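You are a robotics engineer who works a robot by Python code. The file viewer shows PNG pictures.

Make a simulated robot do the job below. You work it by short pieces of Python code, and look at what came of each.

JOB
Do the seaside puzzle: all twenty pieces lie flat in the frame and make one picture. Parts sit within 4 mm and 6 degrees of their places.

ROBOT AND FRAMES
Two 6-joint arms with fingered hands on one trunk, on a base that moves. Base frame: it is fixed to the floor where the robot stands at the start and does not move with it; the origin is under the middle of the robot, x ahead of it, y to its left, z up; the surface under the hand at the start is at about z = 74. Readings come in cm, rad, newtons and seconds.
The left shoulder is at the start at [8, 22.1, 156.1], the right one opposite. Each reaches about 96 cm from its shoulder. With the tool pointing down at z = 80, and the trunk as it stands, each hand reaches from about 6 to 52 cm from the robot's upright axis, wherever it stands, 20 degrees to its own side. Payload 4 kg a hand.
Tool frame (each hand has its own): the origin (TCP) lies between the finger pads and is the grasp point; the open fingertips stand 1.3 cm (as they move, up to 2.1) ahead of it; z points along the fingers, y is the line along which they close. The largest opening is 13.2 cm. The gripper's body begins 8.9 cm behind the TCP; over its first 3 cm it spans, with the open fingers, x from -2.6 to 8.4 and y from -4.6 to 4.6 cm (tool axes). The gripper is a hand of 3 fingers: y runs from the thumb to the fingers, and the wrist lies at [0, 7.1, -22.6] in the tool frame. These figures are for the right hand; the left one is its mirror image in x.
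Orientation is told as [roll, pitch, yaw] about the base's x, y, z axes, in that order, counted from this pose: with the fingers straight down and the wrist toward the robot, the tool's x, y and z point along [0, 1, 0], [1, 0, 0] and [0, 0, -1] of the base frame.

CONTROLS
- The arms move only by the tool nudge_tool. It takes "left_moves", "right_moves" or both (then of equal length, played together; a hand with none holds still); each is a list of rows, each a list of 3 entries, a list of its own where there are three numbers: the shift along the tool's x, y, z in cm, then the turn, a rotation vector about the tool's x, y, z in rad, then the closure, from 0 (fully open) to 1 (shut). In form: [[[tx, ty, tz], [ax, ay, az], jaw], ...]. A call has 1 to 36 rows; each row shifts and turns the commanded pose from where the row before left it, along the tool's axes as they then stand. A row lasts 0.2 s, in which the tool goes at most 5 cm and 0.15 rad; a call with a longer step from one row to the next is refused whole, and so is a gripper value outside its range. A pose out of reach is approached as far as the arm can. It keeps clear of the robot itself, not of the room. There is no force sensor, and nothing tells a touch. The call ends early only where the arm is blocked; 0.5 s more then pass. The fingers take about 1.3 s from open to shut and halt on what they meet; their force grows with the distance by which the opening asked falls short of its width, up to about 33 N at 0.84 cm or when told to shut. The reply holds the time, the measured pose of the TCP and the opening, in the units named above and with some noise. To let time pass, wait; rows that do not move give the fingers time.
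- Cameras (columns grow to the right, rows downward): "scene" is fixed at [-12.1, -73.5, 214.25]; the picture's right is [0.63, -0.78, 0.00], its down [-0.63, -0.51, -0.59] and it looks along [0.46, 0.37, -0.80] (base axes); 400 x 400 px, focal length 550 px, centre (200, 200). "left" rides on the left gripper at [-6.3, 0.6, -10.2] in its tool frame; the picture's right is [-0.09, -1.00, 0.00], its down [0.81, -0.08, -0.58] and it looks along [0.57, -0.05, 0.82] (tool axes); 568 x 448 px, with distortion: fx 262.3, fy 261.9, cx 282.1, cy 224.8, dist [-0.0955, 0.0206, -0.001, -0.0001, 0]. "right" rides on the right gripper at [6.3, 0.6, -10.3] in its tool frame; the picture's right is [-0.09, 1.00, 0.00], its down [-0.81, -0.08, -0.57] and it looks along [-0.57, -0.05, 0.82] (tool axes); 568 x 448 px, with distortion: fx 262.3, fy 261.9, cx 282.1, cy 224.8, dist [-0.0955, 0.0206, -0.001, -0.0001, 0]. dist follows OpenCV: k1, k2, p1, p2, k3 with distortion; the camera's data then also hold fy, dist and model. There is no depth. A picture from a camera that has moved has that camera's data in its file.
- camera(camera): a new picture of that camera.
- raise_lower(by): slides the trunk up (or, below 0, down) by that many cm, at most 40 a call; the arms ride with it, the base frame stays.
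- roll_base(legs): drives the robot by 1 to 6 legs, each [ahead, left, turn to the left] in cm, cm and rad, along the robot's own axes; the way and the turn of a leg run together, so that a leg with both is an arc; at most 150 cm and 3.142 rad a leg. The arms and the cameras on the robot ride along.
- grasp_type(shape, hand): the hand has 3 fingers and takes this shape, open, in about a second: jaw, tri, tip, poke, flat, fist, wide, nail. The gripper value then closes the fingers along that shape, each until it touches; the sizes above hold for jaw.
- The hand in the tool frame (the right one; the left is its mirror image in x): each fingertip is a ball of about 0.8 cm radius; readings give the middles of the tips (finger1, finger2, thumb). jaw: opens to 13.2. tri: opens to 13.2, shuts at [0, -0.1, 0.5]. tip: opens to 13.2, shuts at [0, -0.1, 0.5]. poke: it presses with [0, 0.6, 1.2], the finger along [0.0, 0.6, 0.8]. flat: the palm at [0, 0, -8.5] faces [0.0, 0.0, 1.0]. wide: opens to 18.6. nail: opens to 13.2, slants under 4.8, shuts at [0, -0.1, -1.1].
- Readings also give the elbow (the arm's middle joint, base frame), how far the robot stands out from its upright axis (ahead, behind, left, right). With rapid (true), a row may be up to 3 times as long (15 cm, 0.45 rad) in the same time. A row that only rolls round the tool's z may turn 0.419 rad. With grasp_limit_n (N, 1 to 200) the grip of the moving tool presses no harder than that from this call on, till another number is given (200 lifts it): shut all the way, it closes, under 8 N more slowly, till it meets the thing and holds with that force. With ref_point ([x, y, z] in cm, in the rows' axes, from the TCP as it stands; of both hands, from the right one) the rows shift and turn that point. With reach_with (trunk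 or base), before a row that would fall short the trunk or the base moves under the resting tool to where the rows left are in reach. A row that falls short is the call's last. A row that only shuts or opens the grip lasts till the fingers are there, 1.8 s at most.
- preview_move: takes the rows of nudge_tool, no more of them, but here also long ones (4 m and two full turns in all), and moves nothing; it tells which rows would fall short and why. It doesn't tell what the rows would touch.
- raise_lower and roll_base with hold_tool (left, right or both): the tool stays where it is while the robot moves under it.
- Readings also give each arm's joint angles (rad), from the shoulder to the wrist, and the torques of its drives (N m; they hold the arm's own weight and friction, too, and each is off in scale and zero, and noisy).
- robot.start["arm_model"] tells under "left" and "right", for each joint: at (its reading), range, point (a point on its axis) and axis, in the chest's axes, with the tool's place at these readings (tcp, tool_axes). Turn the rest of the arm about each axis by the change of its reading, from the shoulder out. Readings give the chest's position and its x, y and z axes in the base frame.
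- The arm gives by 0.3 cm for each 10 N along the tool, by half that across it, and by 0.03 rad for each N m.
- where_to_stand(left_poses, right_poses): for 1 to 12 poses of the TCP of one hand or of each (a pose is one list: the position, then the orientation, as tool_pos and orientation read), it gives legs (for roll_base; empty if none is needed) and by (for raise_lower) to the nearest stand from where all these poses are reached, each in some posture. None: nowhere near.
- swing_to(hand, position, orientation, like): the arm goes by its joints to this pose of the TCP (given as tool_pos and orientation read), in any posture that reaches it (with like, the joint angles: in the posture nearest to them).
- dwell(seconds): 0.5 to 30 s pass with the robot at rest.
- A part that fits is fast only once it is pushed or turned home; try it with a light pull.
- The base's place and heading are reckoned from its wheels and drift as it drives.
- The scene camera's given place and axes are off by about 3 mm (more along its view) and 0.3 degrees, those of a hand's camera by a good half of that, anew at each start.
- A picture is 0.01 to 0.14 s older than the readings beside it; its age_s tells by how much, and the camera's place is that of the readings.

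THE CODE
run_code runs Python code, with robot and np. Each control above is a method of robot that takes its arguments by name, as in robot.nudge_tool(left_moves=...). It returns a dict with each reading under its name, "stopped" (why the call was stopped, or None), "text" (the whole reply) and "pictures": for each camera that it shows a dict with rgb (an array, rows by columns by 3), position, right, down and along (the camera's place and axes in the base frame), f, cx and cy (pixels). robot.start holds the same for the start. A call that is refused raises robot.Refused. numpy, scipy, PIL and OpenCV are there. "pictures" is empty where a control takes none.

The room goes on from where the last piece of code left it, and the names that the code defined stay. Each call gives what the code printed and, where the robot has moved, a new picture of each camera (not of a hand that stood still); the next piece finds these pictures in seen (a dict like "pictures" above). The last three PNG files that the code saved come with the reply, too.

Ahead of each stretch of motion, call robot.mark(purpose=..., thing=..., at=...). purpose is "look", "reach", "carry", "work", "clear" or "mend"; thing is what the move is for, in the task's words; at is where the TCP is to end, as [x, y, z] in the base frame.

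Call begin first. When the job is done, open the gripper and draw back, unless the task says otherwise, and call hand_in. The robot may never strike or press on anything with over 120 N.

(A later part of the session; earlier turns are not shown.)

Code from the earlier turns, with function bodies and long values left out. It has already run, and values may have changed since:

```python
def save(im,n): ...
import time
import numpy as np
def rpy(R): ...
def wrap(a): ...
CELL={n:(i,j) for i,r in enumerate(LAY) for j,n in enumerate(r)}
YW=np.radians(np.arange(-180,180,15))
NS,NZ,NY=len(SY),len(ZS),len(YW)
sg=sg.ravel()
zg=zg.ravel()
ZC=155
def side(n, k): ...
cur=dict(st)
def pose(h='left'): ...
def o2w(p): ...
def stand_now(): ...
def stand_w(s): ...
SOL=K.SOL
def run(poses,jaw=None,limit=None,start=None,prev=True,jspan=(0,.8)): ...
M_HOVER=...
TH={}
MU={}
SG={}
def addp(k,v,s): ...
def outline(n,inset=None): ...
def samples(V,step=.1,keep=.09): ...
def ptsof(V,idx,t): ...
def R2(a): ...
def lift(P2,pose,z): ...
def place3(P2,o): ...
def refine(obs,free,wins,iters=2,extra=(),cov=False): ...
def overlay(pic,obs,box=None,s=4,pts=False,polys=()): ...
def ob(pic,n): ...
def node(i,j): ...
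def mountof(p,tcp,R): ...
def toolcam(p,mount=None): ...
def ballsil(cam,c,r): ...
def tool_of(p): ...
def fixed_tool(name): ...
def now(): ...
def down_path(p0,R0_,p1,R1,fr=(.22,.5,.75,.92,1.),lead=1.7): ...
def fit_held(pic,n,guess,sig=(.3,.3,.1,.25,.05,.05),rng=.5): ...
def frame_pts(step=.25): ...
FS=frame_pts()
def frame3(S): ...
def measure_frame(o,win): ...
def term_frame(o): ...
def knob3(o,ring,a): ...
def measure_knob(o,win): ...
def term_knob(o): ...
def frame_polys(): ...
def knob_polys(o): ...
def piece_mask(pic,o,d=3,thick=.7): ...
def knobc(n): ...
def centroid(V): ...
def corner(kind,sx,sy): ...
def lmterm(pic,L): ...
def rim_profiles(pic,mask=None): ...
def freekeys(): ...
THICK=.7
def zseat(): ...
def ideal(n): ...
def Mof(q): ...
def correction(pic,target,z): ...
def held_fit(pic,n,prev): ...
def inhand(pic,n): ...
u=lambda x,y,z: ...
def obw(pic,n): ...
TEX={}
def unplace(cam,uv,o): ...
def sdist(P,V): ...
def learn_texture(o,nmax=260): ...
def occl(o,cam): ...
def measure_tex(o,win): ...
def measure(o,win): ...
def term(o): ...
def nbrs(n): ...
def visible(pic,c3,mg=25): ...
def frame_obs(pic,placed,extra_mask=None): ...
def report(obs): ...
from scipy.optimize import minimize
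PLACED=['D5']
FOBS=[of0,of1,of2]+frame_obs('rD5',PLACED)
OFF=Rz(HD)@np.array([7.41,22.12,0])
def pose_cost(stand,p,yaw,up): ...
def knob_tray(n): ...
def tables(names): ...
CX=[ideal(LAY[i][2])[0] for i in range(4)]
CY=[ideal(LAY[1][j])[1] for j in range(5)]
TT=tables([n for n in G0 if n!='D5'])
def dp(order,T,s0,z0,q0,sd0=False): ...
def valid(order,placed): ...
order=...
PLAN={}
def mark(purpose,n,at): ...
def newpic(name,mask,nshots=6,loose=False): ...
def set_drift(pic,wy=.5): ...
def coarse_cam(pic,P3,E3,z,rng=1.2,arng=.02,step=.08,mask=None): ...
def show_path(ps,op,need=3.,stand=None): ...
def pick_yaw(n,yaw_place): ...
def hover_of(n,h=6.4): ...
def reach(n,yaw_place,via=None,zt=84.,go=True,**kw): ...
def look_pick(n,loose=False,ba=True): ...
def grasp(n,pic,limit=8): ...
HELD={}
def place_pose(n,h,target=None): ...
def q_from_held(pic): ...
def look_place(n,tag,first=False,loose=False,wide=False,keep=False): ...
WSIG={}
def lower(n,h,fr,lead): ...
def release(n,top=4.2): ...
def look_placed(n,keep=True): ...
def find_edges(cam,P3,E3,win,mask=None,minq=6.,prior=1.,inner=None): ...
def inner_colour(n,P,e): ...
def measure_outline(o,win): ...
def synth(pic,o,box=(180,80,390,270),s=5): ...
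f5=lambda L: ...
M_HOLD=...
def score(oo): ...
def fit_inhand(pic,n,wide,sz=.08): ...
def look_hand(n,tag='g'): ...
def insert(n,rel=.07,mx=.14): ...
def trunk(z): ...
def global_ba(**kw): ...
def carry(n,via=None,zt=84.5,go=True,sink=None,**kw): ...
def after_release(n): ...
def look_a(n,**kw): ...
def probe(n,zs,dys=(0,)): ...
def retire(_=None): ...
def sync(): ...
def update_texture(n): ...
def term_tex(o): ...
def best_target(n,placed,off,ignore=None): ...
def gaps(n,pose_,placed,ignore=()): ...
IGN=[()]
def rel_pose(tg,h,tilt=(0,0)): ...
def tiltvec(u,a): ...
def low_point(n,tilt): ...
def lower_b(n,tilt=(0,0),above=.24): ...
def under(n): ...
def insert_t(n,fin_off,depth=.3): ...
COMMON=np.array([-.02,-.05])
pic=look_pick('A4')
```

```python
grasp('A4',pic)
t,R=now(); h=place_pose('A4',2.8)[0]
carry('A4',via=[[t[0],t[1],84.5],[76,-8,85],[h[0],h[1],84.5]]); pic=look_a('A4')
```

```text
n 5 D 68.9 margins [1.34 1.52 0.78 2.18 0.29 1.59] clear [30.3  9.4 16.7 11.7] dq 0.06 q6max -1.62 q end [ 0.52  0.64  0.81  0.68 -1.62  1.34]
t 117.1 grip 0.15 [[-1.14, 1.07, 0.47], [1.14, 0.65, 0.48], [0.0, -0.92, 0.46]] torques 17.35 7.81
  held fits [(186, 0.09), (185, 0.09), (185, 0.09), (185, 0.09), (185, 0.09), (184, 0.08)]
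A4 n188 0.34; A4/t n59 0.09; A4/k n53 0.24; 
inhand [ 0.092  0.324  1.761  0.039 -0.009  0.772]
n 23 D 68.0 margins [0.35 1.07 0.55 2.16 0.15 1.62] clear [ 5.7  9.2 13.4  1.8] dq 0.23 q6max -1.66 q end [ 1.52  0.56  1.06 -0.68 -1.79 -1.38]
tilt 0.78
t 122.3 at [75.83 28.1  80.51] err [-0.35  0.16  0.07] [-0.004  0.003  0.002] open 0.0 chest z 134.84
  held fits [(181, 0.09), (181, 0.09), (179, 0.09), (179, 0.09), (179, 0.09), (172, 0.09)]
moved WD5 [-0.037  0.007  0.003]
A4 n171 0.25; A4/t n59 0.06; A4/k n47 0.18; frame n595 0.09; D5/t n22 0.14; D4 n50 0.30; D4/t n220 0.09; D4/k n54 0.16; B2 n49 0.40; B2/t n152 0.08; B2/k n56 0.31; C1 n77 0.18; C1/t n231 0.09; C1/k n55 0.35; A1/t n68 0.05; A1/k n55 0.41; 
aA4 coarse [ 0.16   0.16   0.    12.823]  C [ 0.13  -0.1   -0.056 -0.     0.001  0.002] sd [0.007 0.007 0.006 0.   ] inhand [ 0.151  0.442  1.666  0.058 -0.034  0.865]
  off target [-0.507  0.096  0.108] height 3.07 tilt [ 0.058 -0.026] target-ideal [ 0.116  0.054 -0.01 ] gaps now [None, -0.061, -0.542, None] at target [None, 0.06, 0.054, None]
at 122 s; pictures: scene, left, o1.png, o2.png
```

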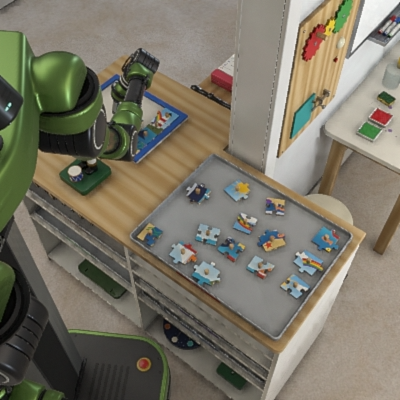

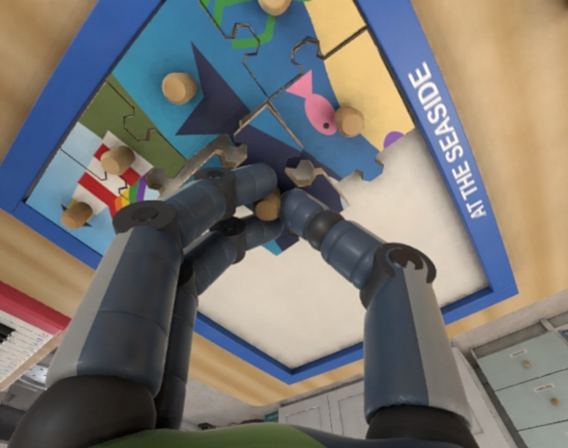

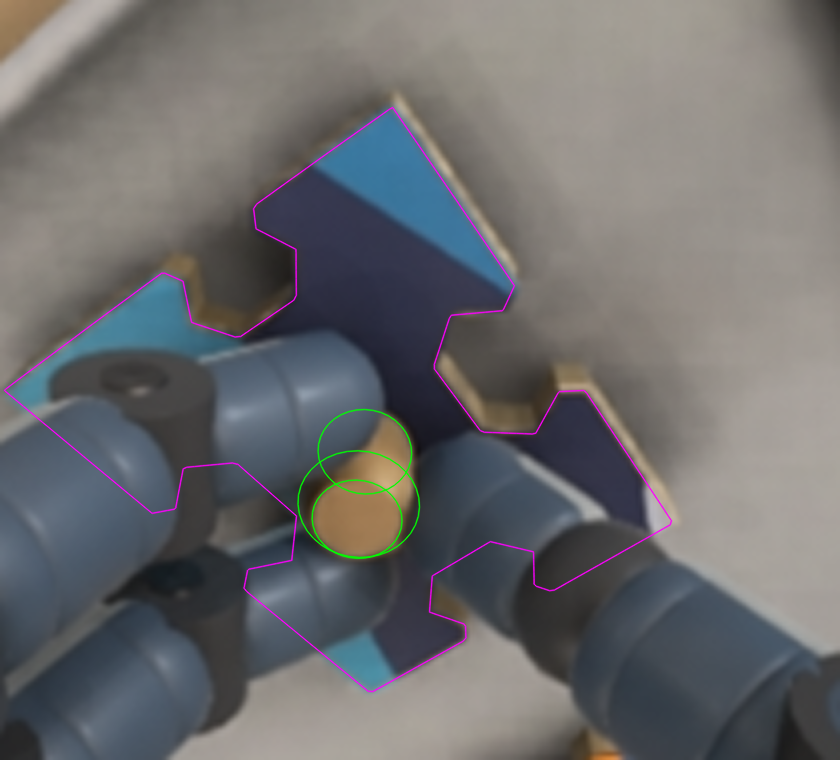

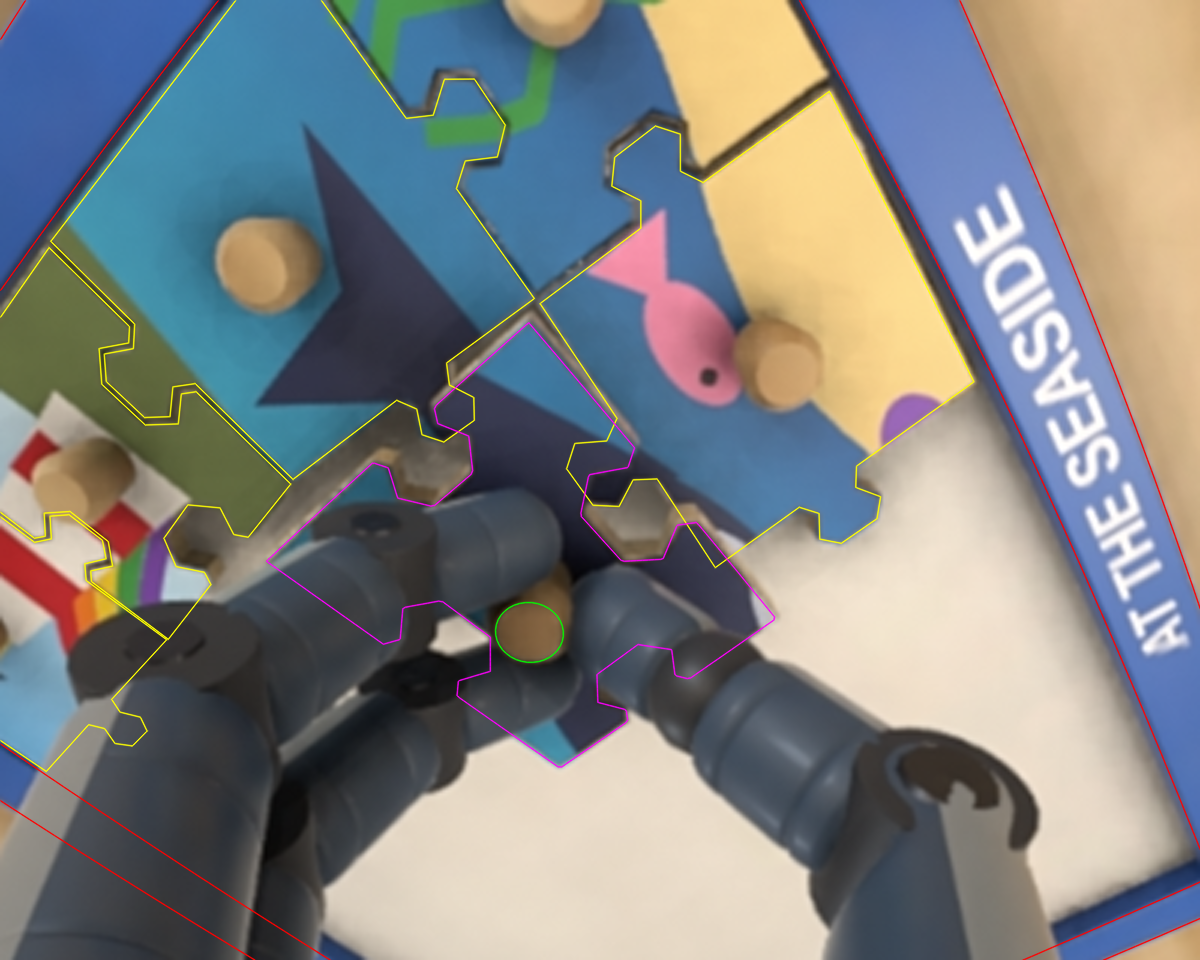

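```python
SIDE=np.array([[1,0],[0,-1],[-1,0],[0,1.]])
def gaps_h(n,pose_,placed,h,tilt,only=None):
    """gaps of those parts of the outline whose underside (centre h above the floor, tilted) is below the neighbours' tops"""
    V0=outline(n)[0]; D=np.vstack([V0,ptsof(V0,*samples(V0,.3,.15))[0]]); P=lift(D,pose_,0)[:,:2]; V=P[:len(V0)]; al=[]
    low=lambda L,top:h+L[:,1]*tilt[0]-L[:,0]*tilt[1]<top+.04
    for k,b in enumerate(nbrs(n)):
        if only is not None and k not in only: continue
        if b=='wall':
            L=(P-TH['F'][:2])@R2(TH['F'][2]); d=[TH['Fdim'][0]-L[:,0],TH['Fdim'][1]+L[:,1],TH['Fdim'][0]+L[:,0],TH['Fdim'][1]-L[:,1]][k][low(D,THICK-.09)]
        elif b in placed:
            U=lift(outline(b)[0],TH['W'+b],0)[:,:2]; d=np.r_[sdist(P[low(D,THICK)],U),sdist(U[low((U-pose_[:2])@R2(pose_[2]),THICK)],V)]
        else: continue
        if len(d): al.append(np.sort(d)[:14])
    return np.concatenate(al) if al else np.array([1.])
def best_h(n,h,tilt,only=None,want=None):
    want=ideal(n)+np.r_[COMMON,0] if want is None else want; sc=np.array([.1,.1,.012])
    def cost(x):
        g=gaps_h(n,want+x*sc,PLACED,h,tilt,only); return .012*np.log(np.exp(-np.minimum(g,.14)/.012).sum()+np.exp(-.1/.012))*70+.5*(x@x)
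    x0=(best_target(n,PLACED,COMMON,())-want)/sc
    tg=want+minimize(cost,x0,method='Nelder-Mead',options=dict(xatol=.01,fatol=1e-3,initial_simplex=np.vstack([x0,x0+.4*np.eye(3)]))).x*sc
    return tg,gaps_h(n,tg,PLACED,h,tilt,only).min()
def tab_at(n,k):
    V,ci,ti=outline(n); return V[ti[k]-3:ti[k]+5].mean(0)
def plan_tilt(n,u,first,alpha=.075,depth=.2):
    """tilt toward u so that the tabs of the sides in 'first' go in by depth before the rest"""
    tl=tiltvec(u,alpha); dz=lambda L:L[1]*tl[0]-L[0]*tl[1]
    he=THICK-depth-max(dz(tab_at(n,k)) for k in first); tg1,g1=best_h(n,he,tl)
    rest=[k for k in range(4) if k not in first]; tg2,g2=best_h(n,0,(0,0),only=rest)
    V=outline(n)[0]; D=ptsof(V,*samples(V,.3,.1))[0]; P=lift(D,tg1,0)[:,:2]; near=np.zeros(len(D),bool)
    for k,b in enumerate(nbrs(n)):
        if b in PLACED: near|=sdist(P,lift(outline(b)[0],TH['W'+b],0)[:,:2])<.5
    lp=-(D[near,1]*tl[0]-D[near,0]*tl[1]).min()
    print('  stage 1',(tg1-ideal(n)).round(3),'gap %.3f'%g1,'stage 2',(tg2-ideal(n)).round(3),'gap %.3f'%g2,'he %.2f lp %.2f'%(he,lp),'floor room %.2f'%(he+low_point(n,tl)),
          'others tabs over top',[round(he+dz(tab_at(n,k))-THICK,2) for k in rest if nbrs(n)[k] in PLACED])
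    HELD.update(target=tg1,tg2=tg2,he=he,lp=lp,tilt=tl,plan=(u,first,alpha,depth))
def lower_t(n,above=.22):
    HELD['now']=t,R=now(); p1,R1=rel_pose(HELD['target'],THICK+above+HELD['lp'],HELD['tilt'])
    ps=down_path(t,R,p1,R1,fr=(.3,.62,.87,1.),lead=1.7); show_path(ps,1.5,2.); run(ps,start=(t,R),prev=False); print('  torques',cur['left_joint torques'][1],cur['left_joint torques'][3])
def insert_2(n,push=None):
    HELD['now']=t,R=now(); tg,t2,tl,he,lp=[HELD[k] for k in ('target','tg2','tilt','he','lp')]; h=TH['Q'+HELD['pic']][3]-TH['Wz'][0]
    fin=t2+(0 if push is None else np.array(push))
    st_=[(tg,max(h-.08,THICK+.1+lp),tl),(tg,(THICK+.1+lp+he)/2,tl),(tg,he,tl),(t2,he-.01,tl),(t2,he-.1,tl*.85),(t2,he*.6,tl*.5),((t2+fin)/2,he*.28,tl*.2),(fin,.03,tl*0)]
    ps=[rel_pose(*s) for s in st_]; show_path(ps,1.5,2.); print('  torques before',cur['left_joint torques'][1],cur['left_joint torques'][3]); run(ps,start=(t,R),prev=False)
    print('  torques',cur['left_joint torques'][1],cur['left_joint torques'][3])
    for b in PLACED: WSIG['W'+b]=[.08,.08,.01] if b in nbrs(n) else [.05,.05,.006]
plan_tilt('A4',(-1,.6),[2])
lower_t('A4'); pic=look_place('A4','b',wide=True); plan_tilt('A4',*HELD['plan']); under('A4'); print(cur['left_fingertips'])
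```

```text
stage 1 [ 0.115  0.037 -0.016] gap 0.060 stage 2 [0.005 0.082 0.004] gap 0.129 he 0.64 lp 0.28 floor room 0.35 others tabs over top [np.float64(0.03)]
n 4 D 66.3 margins [0.31 1.6  0.98 2.22 0.26 1.5 ] clear [ 4.2 19.8 18.8 15.3] dq 0.06 q6max -1.68 q end [ 1.56  0.56  1.02 -0.6  -1.68 -1.49]
t 123.5 at [76.38 28.31 78.46] err [ 0.1  -0.11 -0.22] [ 0.004 -0.002  0.004] open 0.0 chest z 134.84
  torques 17.53 7.55
  held fits [(187, -0.01), (187, -0.01), (186, -0.01), (186, -0.01), (186, -0.01), (186, -0.0)]
A4 n171 0.24; A4/t n59 0.08; A4/k n49 0.29; frame n579 0.09; D5/t n12 0.18; D4 n11 0.51; D4/t n220 0.10; D4/k n52 0.18; B2 n16 0.43; B2/t n81 0.06; B2/k n55 0.35; C1 n74 0.25; C1/t n251 0.12; C1/k n54 0.38; A1/t n25 0.10; 
bA4 coarse [ 0.    -0.08   0.    10.791]  C [ 0.075  0.013  0.01  -0.001 -0.     0.   ] sd [0.004 0.006 0.004 0.   ] inhand [ 0.158  0.441  1.677  0.058 -0.037  0.866]
  off target [-0.007 -0.021  0.   ] height 1.12 tilt [-0.032 -0.07 ] target-ideal [ 0.115  0.051 -0.011] gaps now [None, 0.045, 0.049, None] at target [None, 0.062, 0.055, None]
  stage 1 [ 0.115  0.036 -0.016] gap 0.062 stage 2 [0.005 0.078 0.004] gap 0.130 he 0.64 lp 0.28 floor room 0.35 others tabs over top [np.float64(0.03)]
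  underside off target [ 0.042 -0.028  0.006] lowest point over neighbours 0.14 gaps [None, 0.0, 0.1, None]
[[-1.19, 0.94, 0.61], [1.22, 0.42, 0.38], [-0.04, -0.92, 0.3]]
at 123 s; pictures: scene, left, o2.png
```

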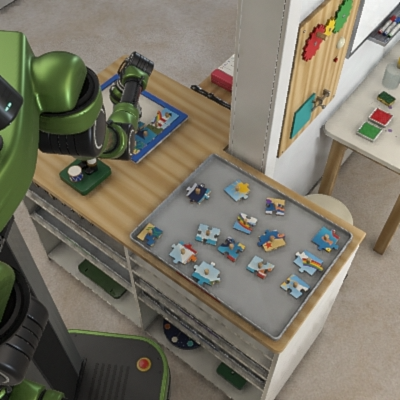

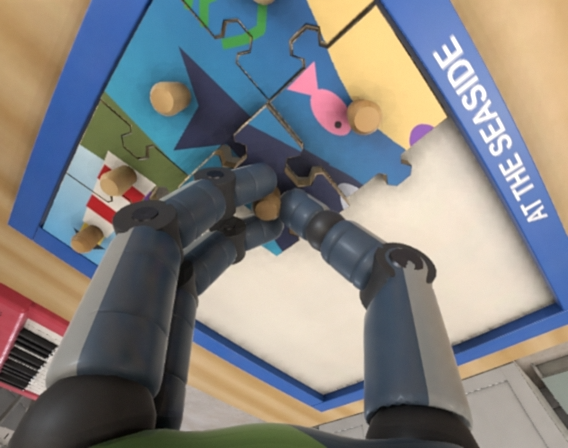

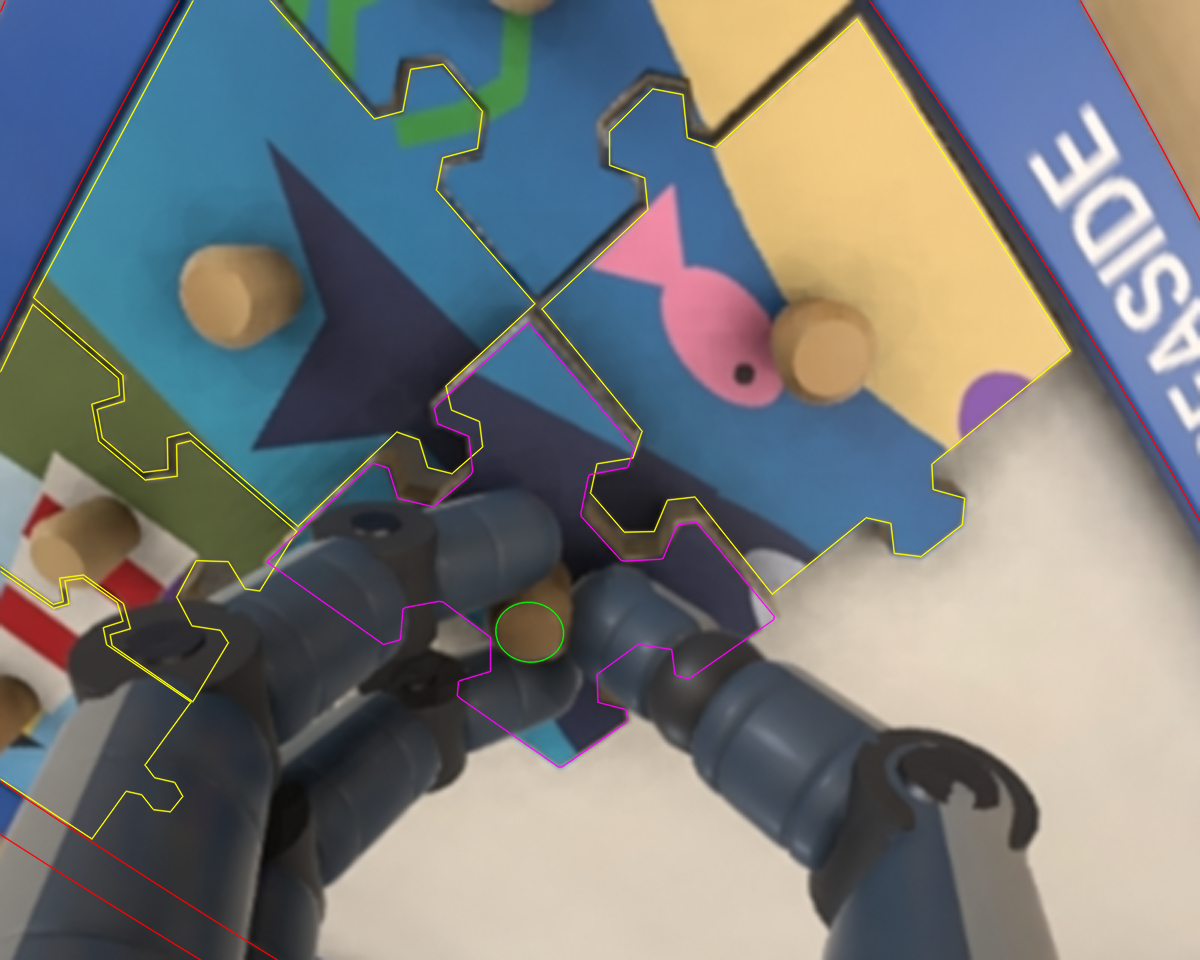

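```python
plan_tilt('A4',(-1,.6),[2],.075,.15); under('A4')
insert_2('A4',push=(0,-.08,0)); pic=look_place('A4','s',wide=True); print((TH['Q'+pic][:3]-ideal('A4')).round(3))
```

```text
stage 1 [ 0.117  0.036 -0.016] gap 0.060 stage 2 [0.005 0.078 0.004] gap 0.130 he 0.69 lp 0.28 floor room 0.40 others tabs over top [np.float64(0.08)]
  underside off target [ 0.04  -0.028  0.005] lowest point over neighbours 0.14 gaps [None, 0.0, 0.1, None]
n 8 D 68.0 margins [0.31 1.56 0.86 2.2  0.32 1.52] clear [ 4.1 19.3 17.1 15.5] dq 0.03 q6max -1.67 q end [ 1.53  0.61  0.89 -0.66 -1.68 -1.42]
  torques before 17.53 7.55
t 125.4 at [76.39 28.23 77.53] err [0.03 0.06 0.03] [-0.003  0.001 -0.006] open 0.0 chest z 134.84
  torques 17.68 7.26
  held fits [(186, -0.01), (186, -0.01), (185, -0.01), (185, -0.01), (185, -0.0), (184, -0.0)]
moved WD4 [ 0.138  0.039 -0.005]
moved WB2 [ 0.121  0.011 -0.005]
moved WC1 [0.004 0.076 0.008]
moved WA1 [ 0.076 -0.013 -0.001]
A4 n172 0.18; A4/t n59 0.08; A4/k n46 0.19; frame n429 0.29; D4/t n220 0.12; D4/k n54 0.25; B2/t n65 0.08; C1 n75 0.32; C1/t n250 0.20; C1/k n54 0.27; A1/t n55 0.10; A1/k n55 0.41; 
sA4 coarse [-0.16   0.     0.01  10.302]  C [ 0.297  0.079  0.053 -0.004  0.009 -0.007] sd [0.013 0.01  0.005 0.001] inhand [ 0.161  0.443  1.683  0.06  -0.035  0.866]
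  off target [ 0.017 -0.041 -0.005] height 0.06 tilt [-0.004  0.012] target-ideal [ 0.174  0.124 -0.004] gaps now [None, 0.071, 0.08, None] at target [None, 0.12, 0.116, None]
[ 0.191  0.082 -0.009]
at 125 s; pictures: scene, left, o2.png
```

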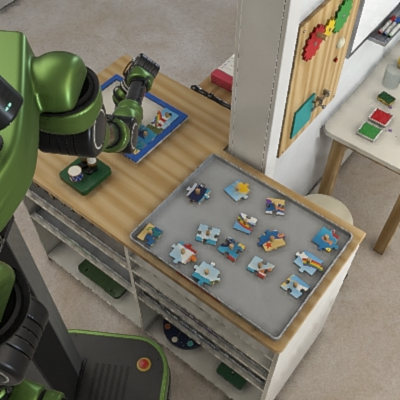

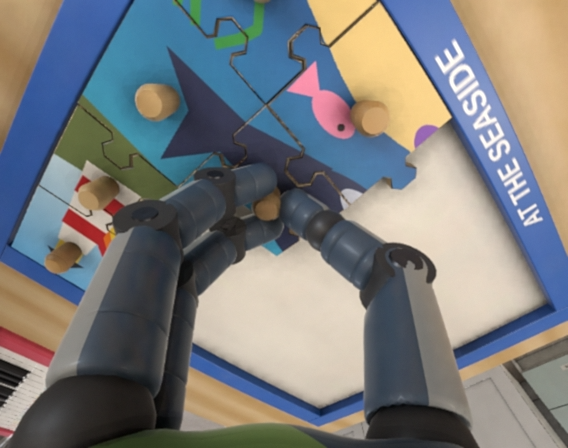

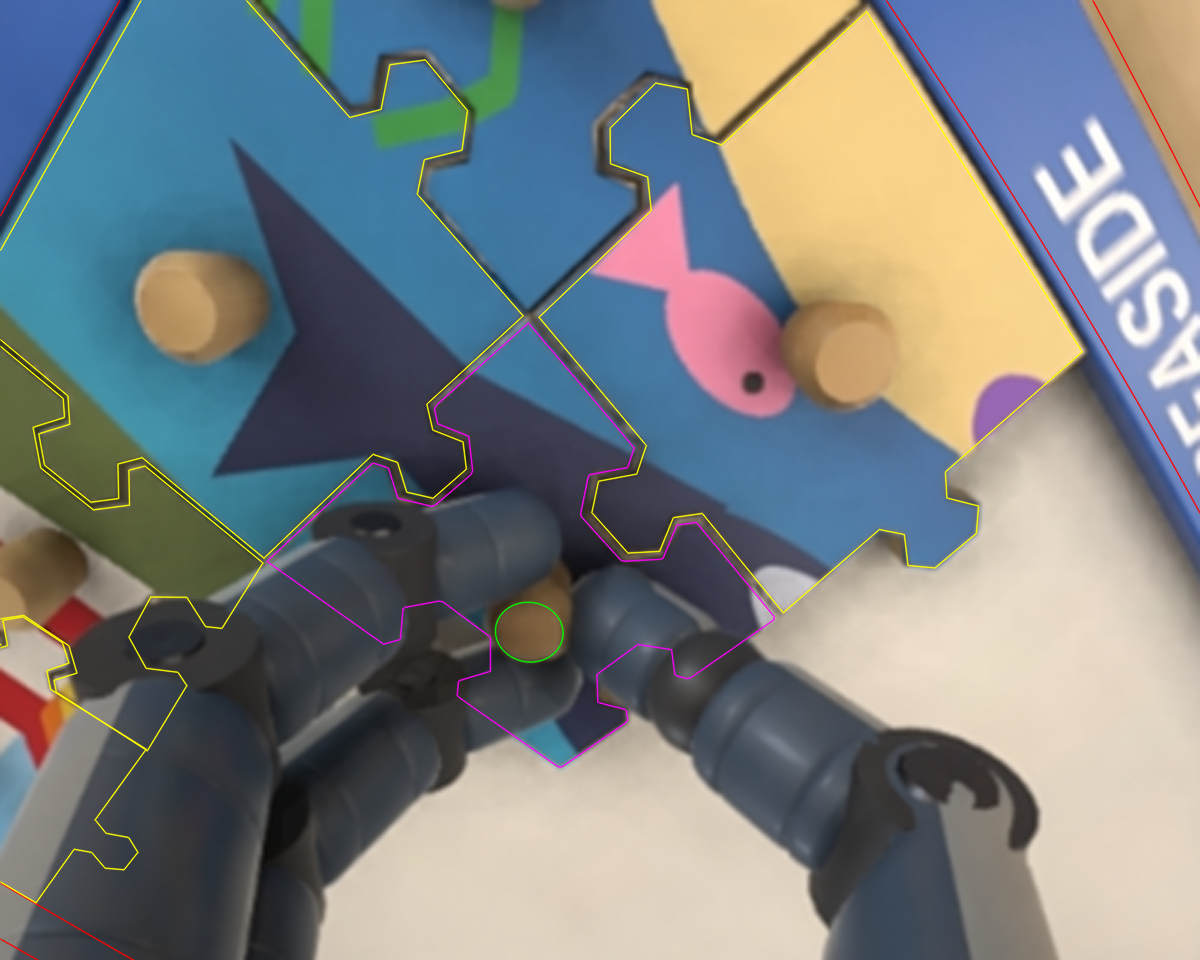

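```python
def fit_board(pic,pm=None,loose=False,sig=None):
    """camera from the frame, then the placed pieces"""
    ck='C'+pic; P3,E3,_=frame3(FS[FS[:,0]==1]); P3=[P3];E3=[E3]; S_=FS[FS[:,0]==0][::2]; a,b,_=frame3(S_); P3.append(a);E3.append(b)
    for m in PLACED:
        if m in TEX: P3.append(place3(TEX[m][0][::8],obw(pic,m))); E3.append(place3(TEX[m][0][::8]+TEX[m][1][::8],obw(pic,m))-P3[-1])
    c0=coarse_cam(pic,np.vstack(P3),np.vstack(E3),TH['Fz'][0]+.03,rng=1.6 if loose else .6,arng=.025 if loose else .005,mask=pm)
    W0={m:TH['W'+m].copy() for m in PLACED}; C0=TH[ck].copy(); res=[]
    for mode in (0,1):
        for m in PLACED: TH['W'+m][:]=W0[m]; MU['W'+m]=W0[m].copy(); SG['W'+m][:]=(sig or {}).get(m,WSIG.get('W'+m,[.02,.02,.003]))
        TH[ck][:]=C0; obs=frame_obs(pic,PLACED,pm); wk=list(dict.fromkeys(q['pose'] for q in obs if 'pose' in q))
        if mode==0: refine(obs[:1],[ck],[5,3,2])
        else: refine(obs,[ck],[3,2])
        obs=frame_obs(pic,PLACED,pm)
        if len(obs)>1: refine(obs[1:],wk,[4,2.5])
        sd=refine(obs,[ck]+wk,[2.5,1.5,1.5],cov=True)
        res.append((score(obs)+score(obs[:1]),TH[ck].copy(),{m:TH['W'+m].copy() for m in PLACED},obs,sd))
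    res.sort(key=lambda r:-r[0]); _,TH[ck][:],Wn,obs,sd=res[0]; mv=''
    for m in PLACED:
        k='W'+m; TH[k][:]=Wn[m]
        if k in sd:
            if np.abs((Wn[m]-W0[m])*[1,1,4]).max()>.035: mv+=' %s %s'%(m,(Wn[m]-W0[m]).round(3))
            WSIG[k]=np.maximum(np.minimum(SG[k],sd[k]*2.5),[.02,.02,.003])
    for o in obs: measure(o,1.5)
    if mv: print('  moved',mv)
    set_drift(pic); return obs,sd,c0
def look_place(n,tag,first=False,loose=False,wide=False,keep=False):
    pic=newpic(tag+n,M_HOLD,6,loose); ck='C'+pic; qk='Q'+pic
    oo=fit_inhand(pic,n,first or wide,.12 if wide else .07); o=oo[0]; pm=piece_mask(pic,o,3)
    obs,sd,c0=fit_board(pic,pm,loose)
    TH[qk][:]=MU[qk][:]=q_from_held(pic); refine(oo,[qk],[1.5]); t,R=fixed_tool(pic); q=TH[qk]; HELD.update(M=R.T@Mof(q),c=R.T@(np.array([q[0],q[1],q[3]])-t))
    if keep: FOBS.extend(obs)
    tg=best_target(n,PLACED,COMMON); HELD.update(target=tg,pic=pic,obs=obs)
    report(oo+[q_ for q_ in obs if q_['n'] in ['frame']+nbrs(n)]); print(pic,'coarse',c0,'C',TH[ck].round(3),'sd',sd[ck][[0,1,2,5]].round(3),'inhand',inhand(pic,n))
    print('  off target',(q[:3]-tg).round(3),'height',round(q[3]-TH['Wz'][0],2),'tilt',q[4:].round(3),'target-ideal',(tg-ideal(n)).round(3),'gaps now',gaps(n,q[:3],PLACED)[0],'at target',gaps(n,tg,PLACED)[0])
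    polys=frame_polys()[:2]+knob_polys(o)[2:]+[(lift(outline(m)[0],TH['W'+m],TH['Wz'][0]),(255,255,0)) for m in PLACED if visible(pic,np.r_[TH['W'+m][:2],TH['Wz']],0)]
    save(overlay(pic,[o],(60,0,520,330),2.8,polys=polys),'o2.png'); return pic
def look_placed(n,keep=True):
    pic=newpic('r'+n,M_HOVER,6); others=[m for m in PLACED if m!=n]
    obs,sd,c0=fit_board(pic,sig={m:[.09,.09,.012] if m==n or m in nbrs(n) else [.06,.06,.008] for m in PLACED})
    addp('Qflat',np.r_[TH['W'+n],TH['Wz'],0,0],[.3,.3,.1,.3,.1,.1]); oo=[dict(o,pose='Qflat') for o in obs if o['n']==n]; s2=refine(oo,['Qflat'],[2,1.5],cov=True)['Qflat']
    report([o for o in obs if o['n'] in ['frame',n]+nbrs(n)]); print(pic,'C',TH['C'+pic].round(3),'piece-ideal',(TH['W'+n]-ideal(n)).round(3),'height %.2f+-%.2f'%(TH['Qflat'][3]-TH['Wz'][0],s2[3]),'tilt',TH['Qflat'][4:].round(3),'gaps',gaps(n,TH['W'+n],others)[0])
    save(overlay(pic,[],(90,0,490,300),3),'o3.png'); return pic,obs
def after_release(n):
    pic,obs=look_placed(n); FOBS.extend(obs); retire(None); assert abs(TH['Qflat'][3]-TH['Wz'][0])<.15 and np.abs(TH['Qflat'][4:]).max()<.03
    yt=fixed_tool(pic)[1]; d=TH['W'+n]-TH['Q'+HELD['pic']][:3]; print('release shift in tool',(yt.T@np.r_[d[:2],0])[:2].round(3),d[2].round(3))
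    print('  '.join('%s %+.2f %+.2f %+.3f'%(m,*(TH['W'+m]-ideal(m))) for m in PLACED))
for m in PLACED: TH['W'+m][:]=TH['X5'+m] if 'X5'+m in TH else TH['W'+m]; WSIG['W'+m]=[.1,.1,.01]
pic=look_place('A4','s'); print((TH['Q'+pic][:3]-ideal('A4')).round(3))
release('A4'); after_release('A4')
```

```text
held fits [(184, 0.0), (184, 0.0), (184, 0.0)]
  moved  C1 [-0.176 -0.042  0.018]
A4 n172 0.18; A4/t n59 0.07; A4/k n50 0.22; frame n556 0.11; D4/t n220 0.09; D4/k n54 0.18; C1 n75 0.26; C1/t n250 0.13; C1/k n54 0.34; 
sA4_1 coarse [ 0.16   0.08  -0.005  7.894] C [0.101 0.013 0.053 0.001 0.002 0.002] sd [0.006 0.007 0.004 0.   ] inhand [ 0.16   0.443  1.681  0.06  -0.035  0.866]
  off target [ 0.007 -0.041 -0.003] height 0.07 tilt [-0.     0.004] target-ideal [0.003 0.067 0.003] gaps now [None, 0.073, 0.088, None] at target [None, 0.121, 0.124, None]
[0.01  0.026 0.001]
  moved  D5 [-0.04   0.     0.012] D4 [-0.026 -0.079  0.002] B2 [ 0.043 -0.11   0.   ] C1 [-0.056 -0.049  0.005] A4 [-0.082 -0.031  0.007]
frame n638 0.10; D4/t n220 0.07; D4/k n53 0.12; C1 n75 0.25; C1/t n251 0.09; C1/k n56 0.30; A4 n128 0.16; A4/t n93 0.06; A4/k n50 0.26; 
rA4 C [ 0.146 -0.06   0.011  0.002  0.002  0.001] piece-ideal [-0.072 -0.005  0.007] height 0.01+-0.03 tilt [-0.003  0.003] gaps [None, 0.098, 0.082, None]
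release shift in tool [-0.083 -0.029] 0.007
D5 -0.02 +0.02 +0.004  D4 +0.01 -0.01 +0.008  B2 +0.06 +0.04 +0.007  C1 -0.06 +0.01 +0.006  A1 -0.03 +0.20 +0.021  A4 -0.07 -0.00 +0.007
at 128 s; pictures: scene, left, o2.png, o3.png
```

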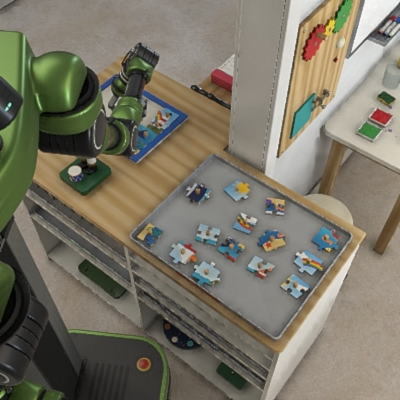

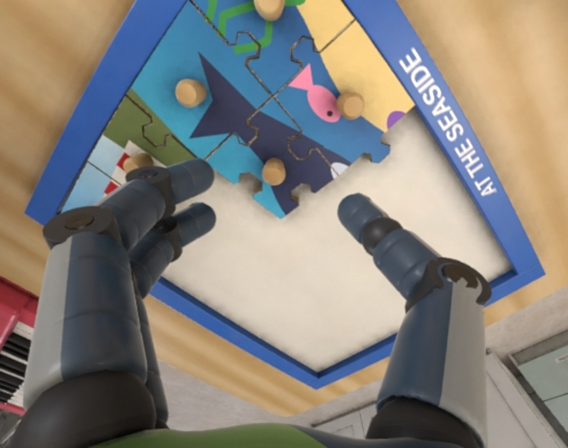

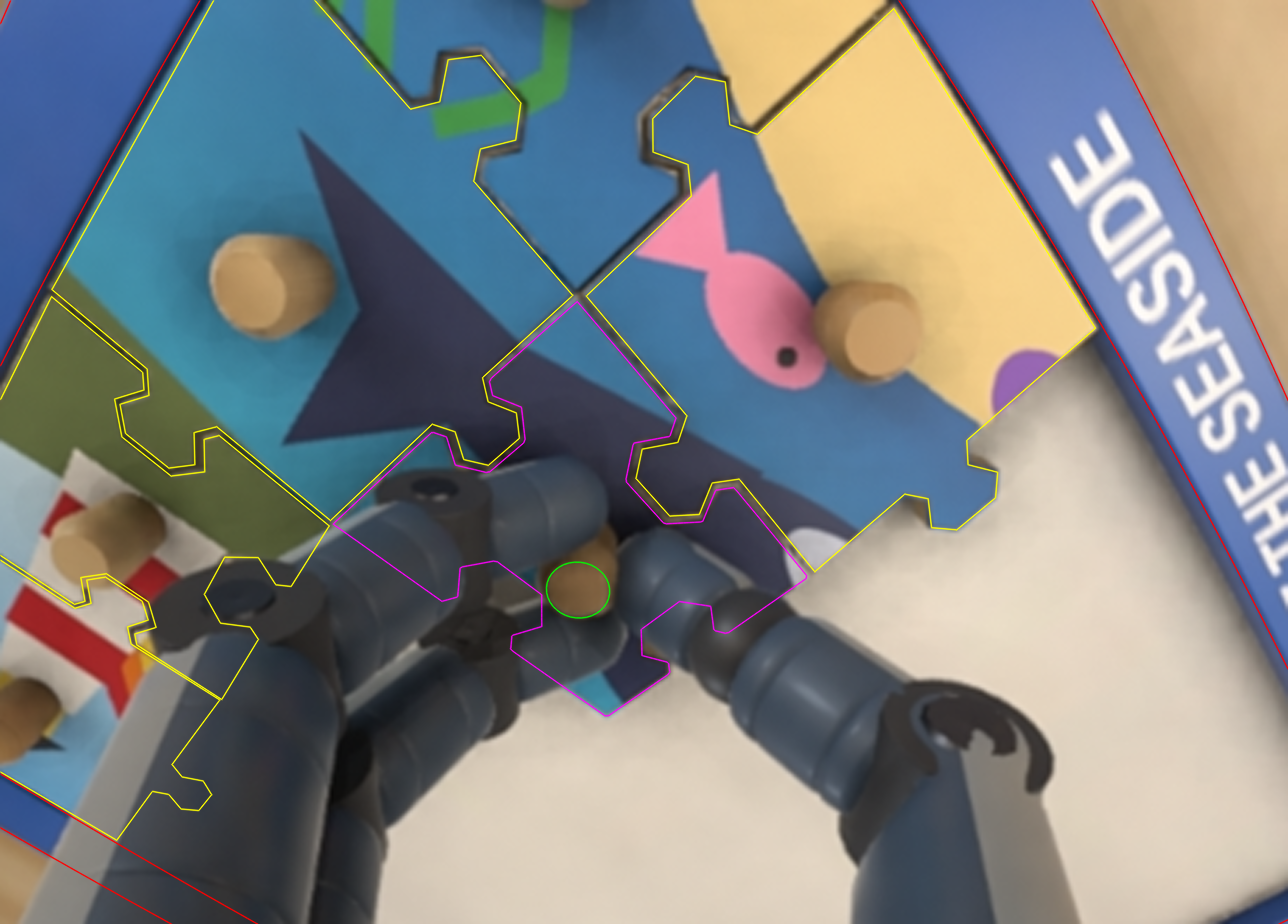

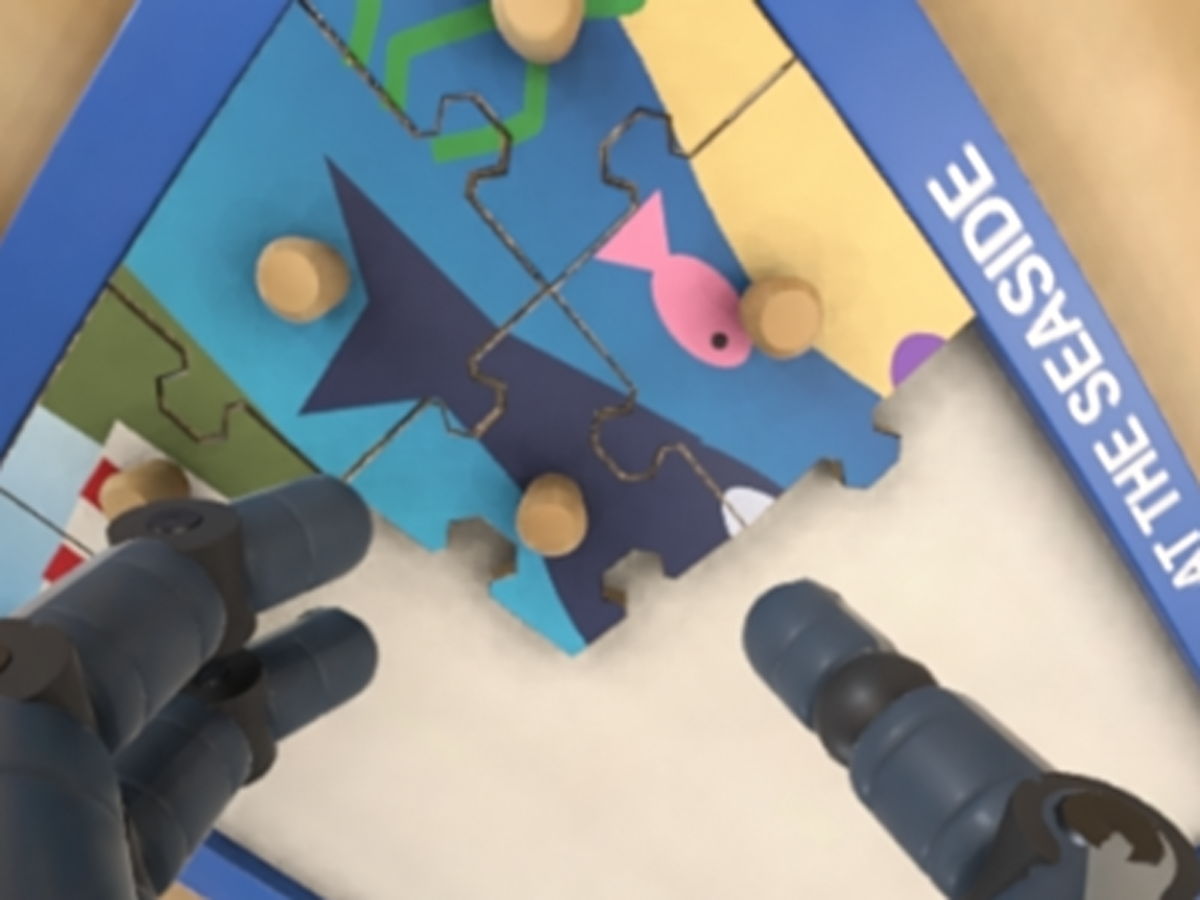

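```python
def replan(secs=40,seed=1):
    global order,PLAN
    order=[n for n in order if n not in PLACED]; s=stand_now(); sy_=o2w([s[0],s[1],0])[1]+OFF[1]; q7=cur['left_joint angles'][6]
    last=PLACED[-1]; i,j=CELL[last]; sd0=sy_+(CY[j]-sy_)*(SOL[0]-31.5)/(CX[i]-31.5)>SOL[1]
    best,pl=dp(order,TT,sy_,s[3],q7,sd0); t0=time.time(); rs=np.random.RandomState(seed); b0=best
    while time.time()-t0<secs and len(order)>2:
        o2=list(order); a=rs.randint(len(o2)); x=o2.pop(a); o2.insert(int(np.clip(a+rs.randint(-5,6),0,len(o2))),x)
        if o2==order or not valid(o2,PLACED): continue
        t_,p_=dp(o2,TT,sy_,s[3],q7,sd0)
        if t_<best-.01: best,pl,order=t_,p_,o2
    print('shoulder y %.1f'%sy_,b0,best)
    for k,n in enumerate(order): print(n,CELL[n],pl[2*k],pl[2*k+1]); PLAN[n]=(pl[2*k],pl[2*k+1])
replan(60)
```

```text
shoulder y -4.9 168.6962484178686 168.6962484178686
D3 (1, 3) (-5, 140, -165, -93, 0) (-10, 140, -165, 144, 0)
A3 (3, 2) (-10, 140, -60, 164, 0) (-10, 140, -60, -89, 0)
B3 (0, 3) (-10, 140, -120, 87, 0) (-10, 130, -120, -142, 0)
B1 (2, 2) (-10, 130, -60, -145, 0) (-10, 130, -60, -95, 0)
B4 (3, 1) (-10, 155, 120, -109, 0) (30, 155, 120, 76, 1)
D1 (3, 0) (30, 155, 135, 81, 0) (30, 155, 135, 80, 1)
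C3 (2, 1) (0, 155, -135, 62, 0) (45, 155, -135, -94, 1)
C2 (1, 2) (-5, 155, -105, -40, 0) (-5, 135, -105, -127, 0)
B5 (0, 2) (-5, 135, -120, -64, 0) (-5, 130, -120, -143, 0)
A5 (2, 0) (-5, 130, 165, -148, 0) (30, 155, 165, 108, 1)
D2 (1, 1) (30, 150, -120, 102, 0) (45, 150, -120, -86, 1)
C5 (0, 1) (-20, 155, -150, -78, 0) (45, 145, -150, -123, 1)
C4 (1, 0) (-10, 155, -150, -72, 0) (35, 150, -150, -145, 1)
A2 (0, 0) (35, 125, 105, -117, 0) (35, 135, 105, 85, 1)
at 128 s; pictures: none, as the robot has not moved
```

```python
def standcost(cross):
    dy=np.abs(sg[:,None]-sg[None]); dz=np.abs(zg[:,None]-zg[None]); c=(dy>0)*2.5+dy*.04
    if not cross: return c+(dz>0)*1.2+dz*.09
    u=(ZC-zg)[:,None];d=(ZC-zg)[None]; return c+(u>0)*1.2+u*.09+(d>0)*1.2+d*.09+2.5
SC=[standcost(0),standcost(1)]
def dp(order,T,s0,z0,q0,sd0=False):
    t,R=pose(); d0=np.arctan2(t[1]-s0,t[0]-31); yu=d0+wrap(rpy(R)[2]-d0)
    prev=dict(s=np.array([np.argmin(np.abs(sg-s0)+np.abs(zg-z0))]),y=np.array([0]),yu=np.array([yu]),sd=np.array([sd0]),p=t[:2]); V=np.zeros(1); bp=[]
    for n in order:
        for k in (0,1):
            A,Q=T[n][k];A=A.reshape(-1,NY);Q=Q.reshape(-1,NY); sd=side(n,k); p=knob_tray(n)[:2] if k==0 else ideal(n)[:2]
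            s,y=np.argwhere(np.isfinite(A)).T; yaw=YW[y]-(ideal(n)[2]-TH['P'+n][2] if k==0 else 0); d=np.arctan2(p[1]-sg[s],p[0]-31)
            c_=dict(s=s,y=y,q=Q[s,y],sd=sd[s],yu=d+wrap(yaw-d),p=p); cr=prev['sd'][:,None]!=c_['sd'][None]; dyaw=np.abs(prev['yu'][:,None]-c_['yu'][None])
            C=np.where(cr,SC[1][prev['s']][:,s],SC[0][prev['s']][:,s])+np.maximum(dyaw*1.45,2.5)+dyaw*.2
            if k==1: C=np.where(prev['y'][:,None]==y[None],C,np.inf)
            C=C+V[:,None]; b=C.argmin(0); V=C.min(0)+A[s,y]*1.3; bp.append((c_,b)); prev=c_
    i=V.argmin(); tot=V[i]; out=[]
    for c_,b in bp[::-1]:
        out.append((int(sg[c_['s'][i]]),int(zg[c_['s'][i]]),round(np.degrees(YW[c_['y'][i]])),round(np.degrees(c_['yu'][i])),int(c_['sd'][i]))); i=b[i]
    return tot,out[::-1]
replan(90)
```

```text
shoulder y -4.9 244.74603349159386 244.71632921470345
D3 (1, 3) (-5, 145, -135, -130, 0) (-5, 140, -135, -135, 0)
A3 (3, 2) (-10, 140, -60, 148, 0) (-10, 140, -60, -60, 0)
B3 (0, 3) (-10, 140, -120, 73, 0) (-10, 130, -120, -120, 0)
B1 (2, 2) (-10, 130, -60, -144, 0) (-10, 130, -60, -60, 0)
B4 (3, 1) (-10, 155, 75, 136, 0) (35, 155, 75, 75, 1)
D1 (3, 0) (35, 155, 150, 65, 0) (35, 155, 150, 150, 1)
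C3 (2, 1) (0, 155, -135, 43, 0) (45, 155, -135, -135, 1)
C2 (1, 2) (-5, 155, -105, -81, 0) (-5, 135, -105, -105, 0)
B5 (0, 2) (-5, 135, -120, -120, 0) (-5, 130, -120, -120, 0)
A5 (2, 0) (-5, 130, -150, -153, 0) (35, 155, -150, -150, 1)
D2 (1, 1) (15, 155, 165, -13, 0) (40, 150, 165, 165, 1)
C4 (1, 0) (-5, 155, 105, 109, 0) (40, 145, 105, 105, 1)
C5 (0, 1) (-15, 155, 105, 99, 0) (40, 140, 105, 105, 1)
A2 (0, 0) (-15, 155, 90, 168, 0) (40, 135, 90, 90, 1)
at 128 s; pictures: none, as the robot has not moved
```

```python
def options(n,sy_,zs,yaws):
    s=stand_w(stand_now()); dl=ideal(n)[2]-TH['P'+n][2]
    for y in yaws:
        a=[];b=[]
        for z in zs:
            st_=(s[0],s[1] if sy_ is None else sy_-OFF[1],s[2],z)
            a.append(pose_cost(st_,knob_tray(n)+[0,0,2],np.radians(y)-dl,4.6)[0]); b.append(pose_cost(st_,np.r_[ideal(n)[:2],77.7],np.radians(y),4.2)[0])
        print(y,'pick',np.round(a,1),'place',np.round(b,1))
options('D3',None,(138,140,142,144,146),(-120,-127,-135,-142,-150))
```

```text
-120 pick [inf inf inf inf inf] place [0.  0.  0.2 0.8 inf]
-127 pick [inf inf inf inf inf] place [0.  0.  0.  0.8 inf]
-135 pick [inf inf inf 0.5 0.2] place [0.6 0.1 0.  0.7 inf]
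-142 pick [inf inf 0.4 0.1 0. ] place [inf inf inf inf inf]
-150 pick [0.4 0.1 0.  0.  0. ] place [inf inf inf inf inf]
at 128 s; pictures: none, as the robot has not moved
```

```python
mark('reach','D3',hover_of('D3',2)); trunk(143.8)
h=hover_of('D3')
reach('D3',np.radians(-135),via=[[70,5,89],[h[0]+1,h[1]+1,85]]); pic=look_pick('D3')
grasp('D3',pic)
carry('D3'); pic=look_a('D3')
```

```text
trunk 143.8 tcp [76.38, 28.12, 90.54]
n 17 D 64.9 margins [0.36 0.84 0.53 2.17 0.11 1.31] clear [ 8.7 11.  21.1 -1.1] dq 0.17 q6max -1.80 q end [-0.14 -0.21  1.82 -0.66 -1.89 -1.24]
tilt 0.10
t 134.0 at [ 48.05 -27.03  81.58] err [0.2  0.17 0.06] [0.001 0.002 0.002] open 5.83 chest z 143.79
BA 7s size [5.807 6.222] g [0.129] z [75.128] mount [0.22  0.011 0.185 0.003 0.004 0.002] F [79.696 34.026 -0.006] Fz [75.736] Fdim [11.68  15.587  1.988  0.761] c [0.049] Wz [75.817] sd c [0.01] sd g [0.004]
hD3 coarse [-0.08  -0.48   0.    15.559] C [ 0.17   0.34  -0.017  0.001 -0.     0.001] tex 184 K [ 0.01 -0.  ]
C2 n168 0.14; C3 n191 0.19; C4 n212 0.12; D2 n286 0.16; D3 n284 0.11; D3/k n55 0.13; 
knob in tool [0.17 0.27 6.59]
n 5 D 53.7 margins [1.74 0.95 0.77 2.21 0.14 1.77] clear [24.3 38.2 16.7  2. ] dq 0.04 q6max -1.79 q end [-0.13 -0.19  1.67 -0.63 -1.79 -1.17]
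t 137.5 grip 0.55 [[-1.13, 1.07, 0.55], [1.23, 0.97, 0.54], [0.0, -1.02, 0.35]] torques 2.79 7.54
  held fits [(225, 0.07), (225, 0.07), (225, 0.07), (225, 0.07), (225, 0.07), (225, 0.07)]
D3 n163 0.09; D3/t n48 0.08; D3/k n50 0.16; 
inhand [ 0.083  0.35   1.791  0.018 -0.019  2.358]
n 19 D 67.9 margins [0.32 0.8  0.54 2.16 0.15 0.2 ] clear [ 7.  16.8 18.1 -3.8] dq 0.18 q6max -0.73 q end [ 1.54  0.5   0.9  -0.23 -0.73 -2.78]
tilt 0.02
t 142.6 at [82.79 27.47 80.83] err [ 0.38 -0.13  0.35] [ 0.006 -0.004 -0.001] open 0.41 chest z 143.74
  held fits [(192, -0.03), (191, -0.03), (191, -0.03), (191, -0.03), (190, -0.03), (190, -0.02)]
  moved  A1 [ 0.062 -0.016 -0.   ]
D3 n172 0.22; D3/t n49 0.14; D3/k n53 0.19; frame n244 0.09; A4 n109 0.30; A4/t n81 0.05; A4/k n46 0.24; 
aD3 coarse [0.08  0.32  0.005 8.966] C [ 0.021  0.135  0.001  0.001 -0.003  0.001] sd [0.017 0.013 0.011 0.001] inhand [ 0.184  0.346  1.836  0.027 -0.086  2.283]
  off target [ 0.402 -0.496 -0.076] height 3.26 tilt [ 0.025 -0.095] target-ideal [-0.015  0.058  0.003] gaps now [None, -0.392, -0.293, None] at target [None, 0.089, 0.082, None]
at 143 s; pictures: scene, right, left, o1.png, o2.png
```

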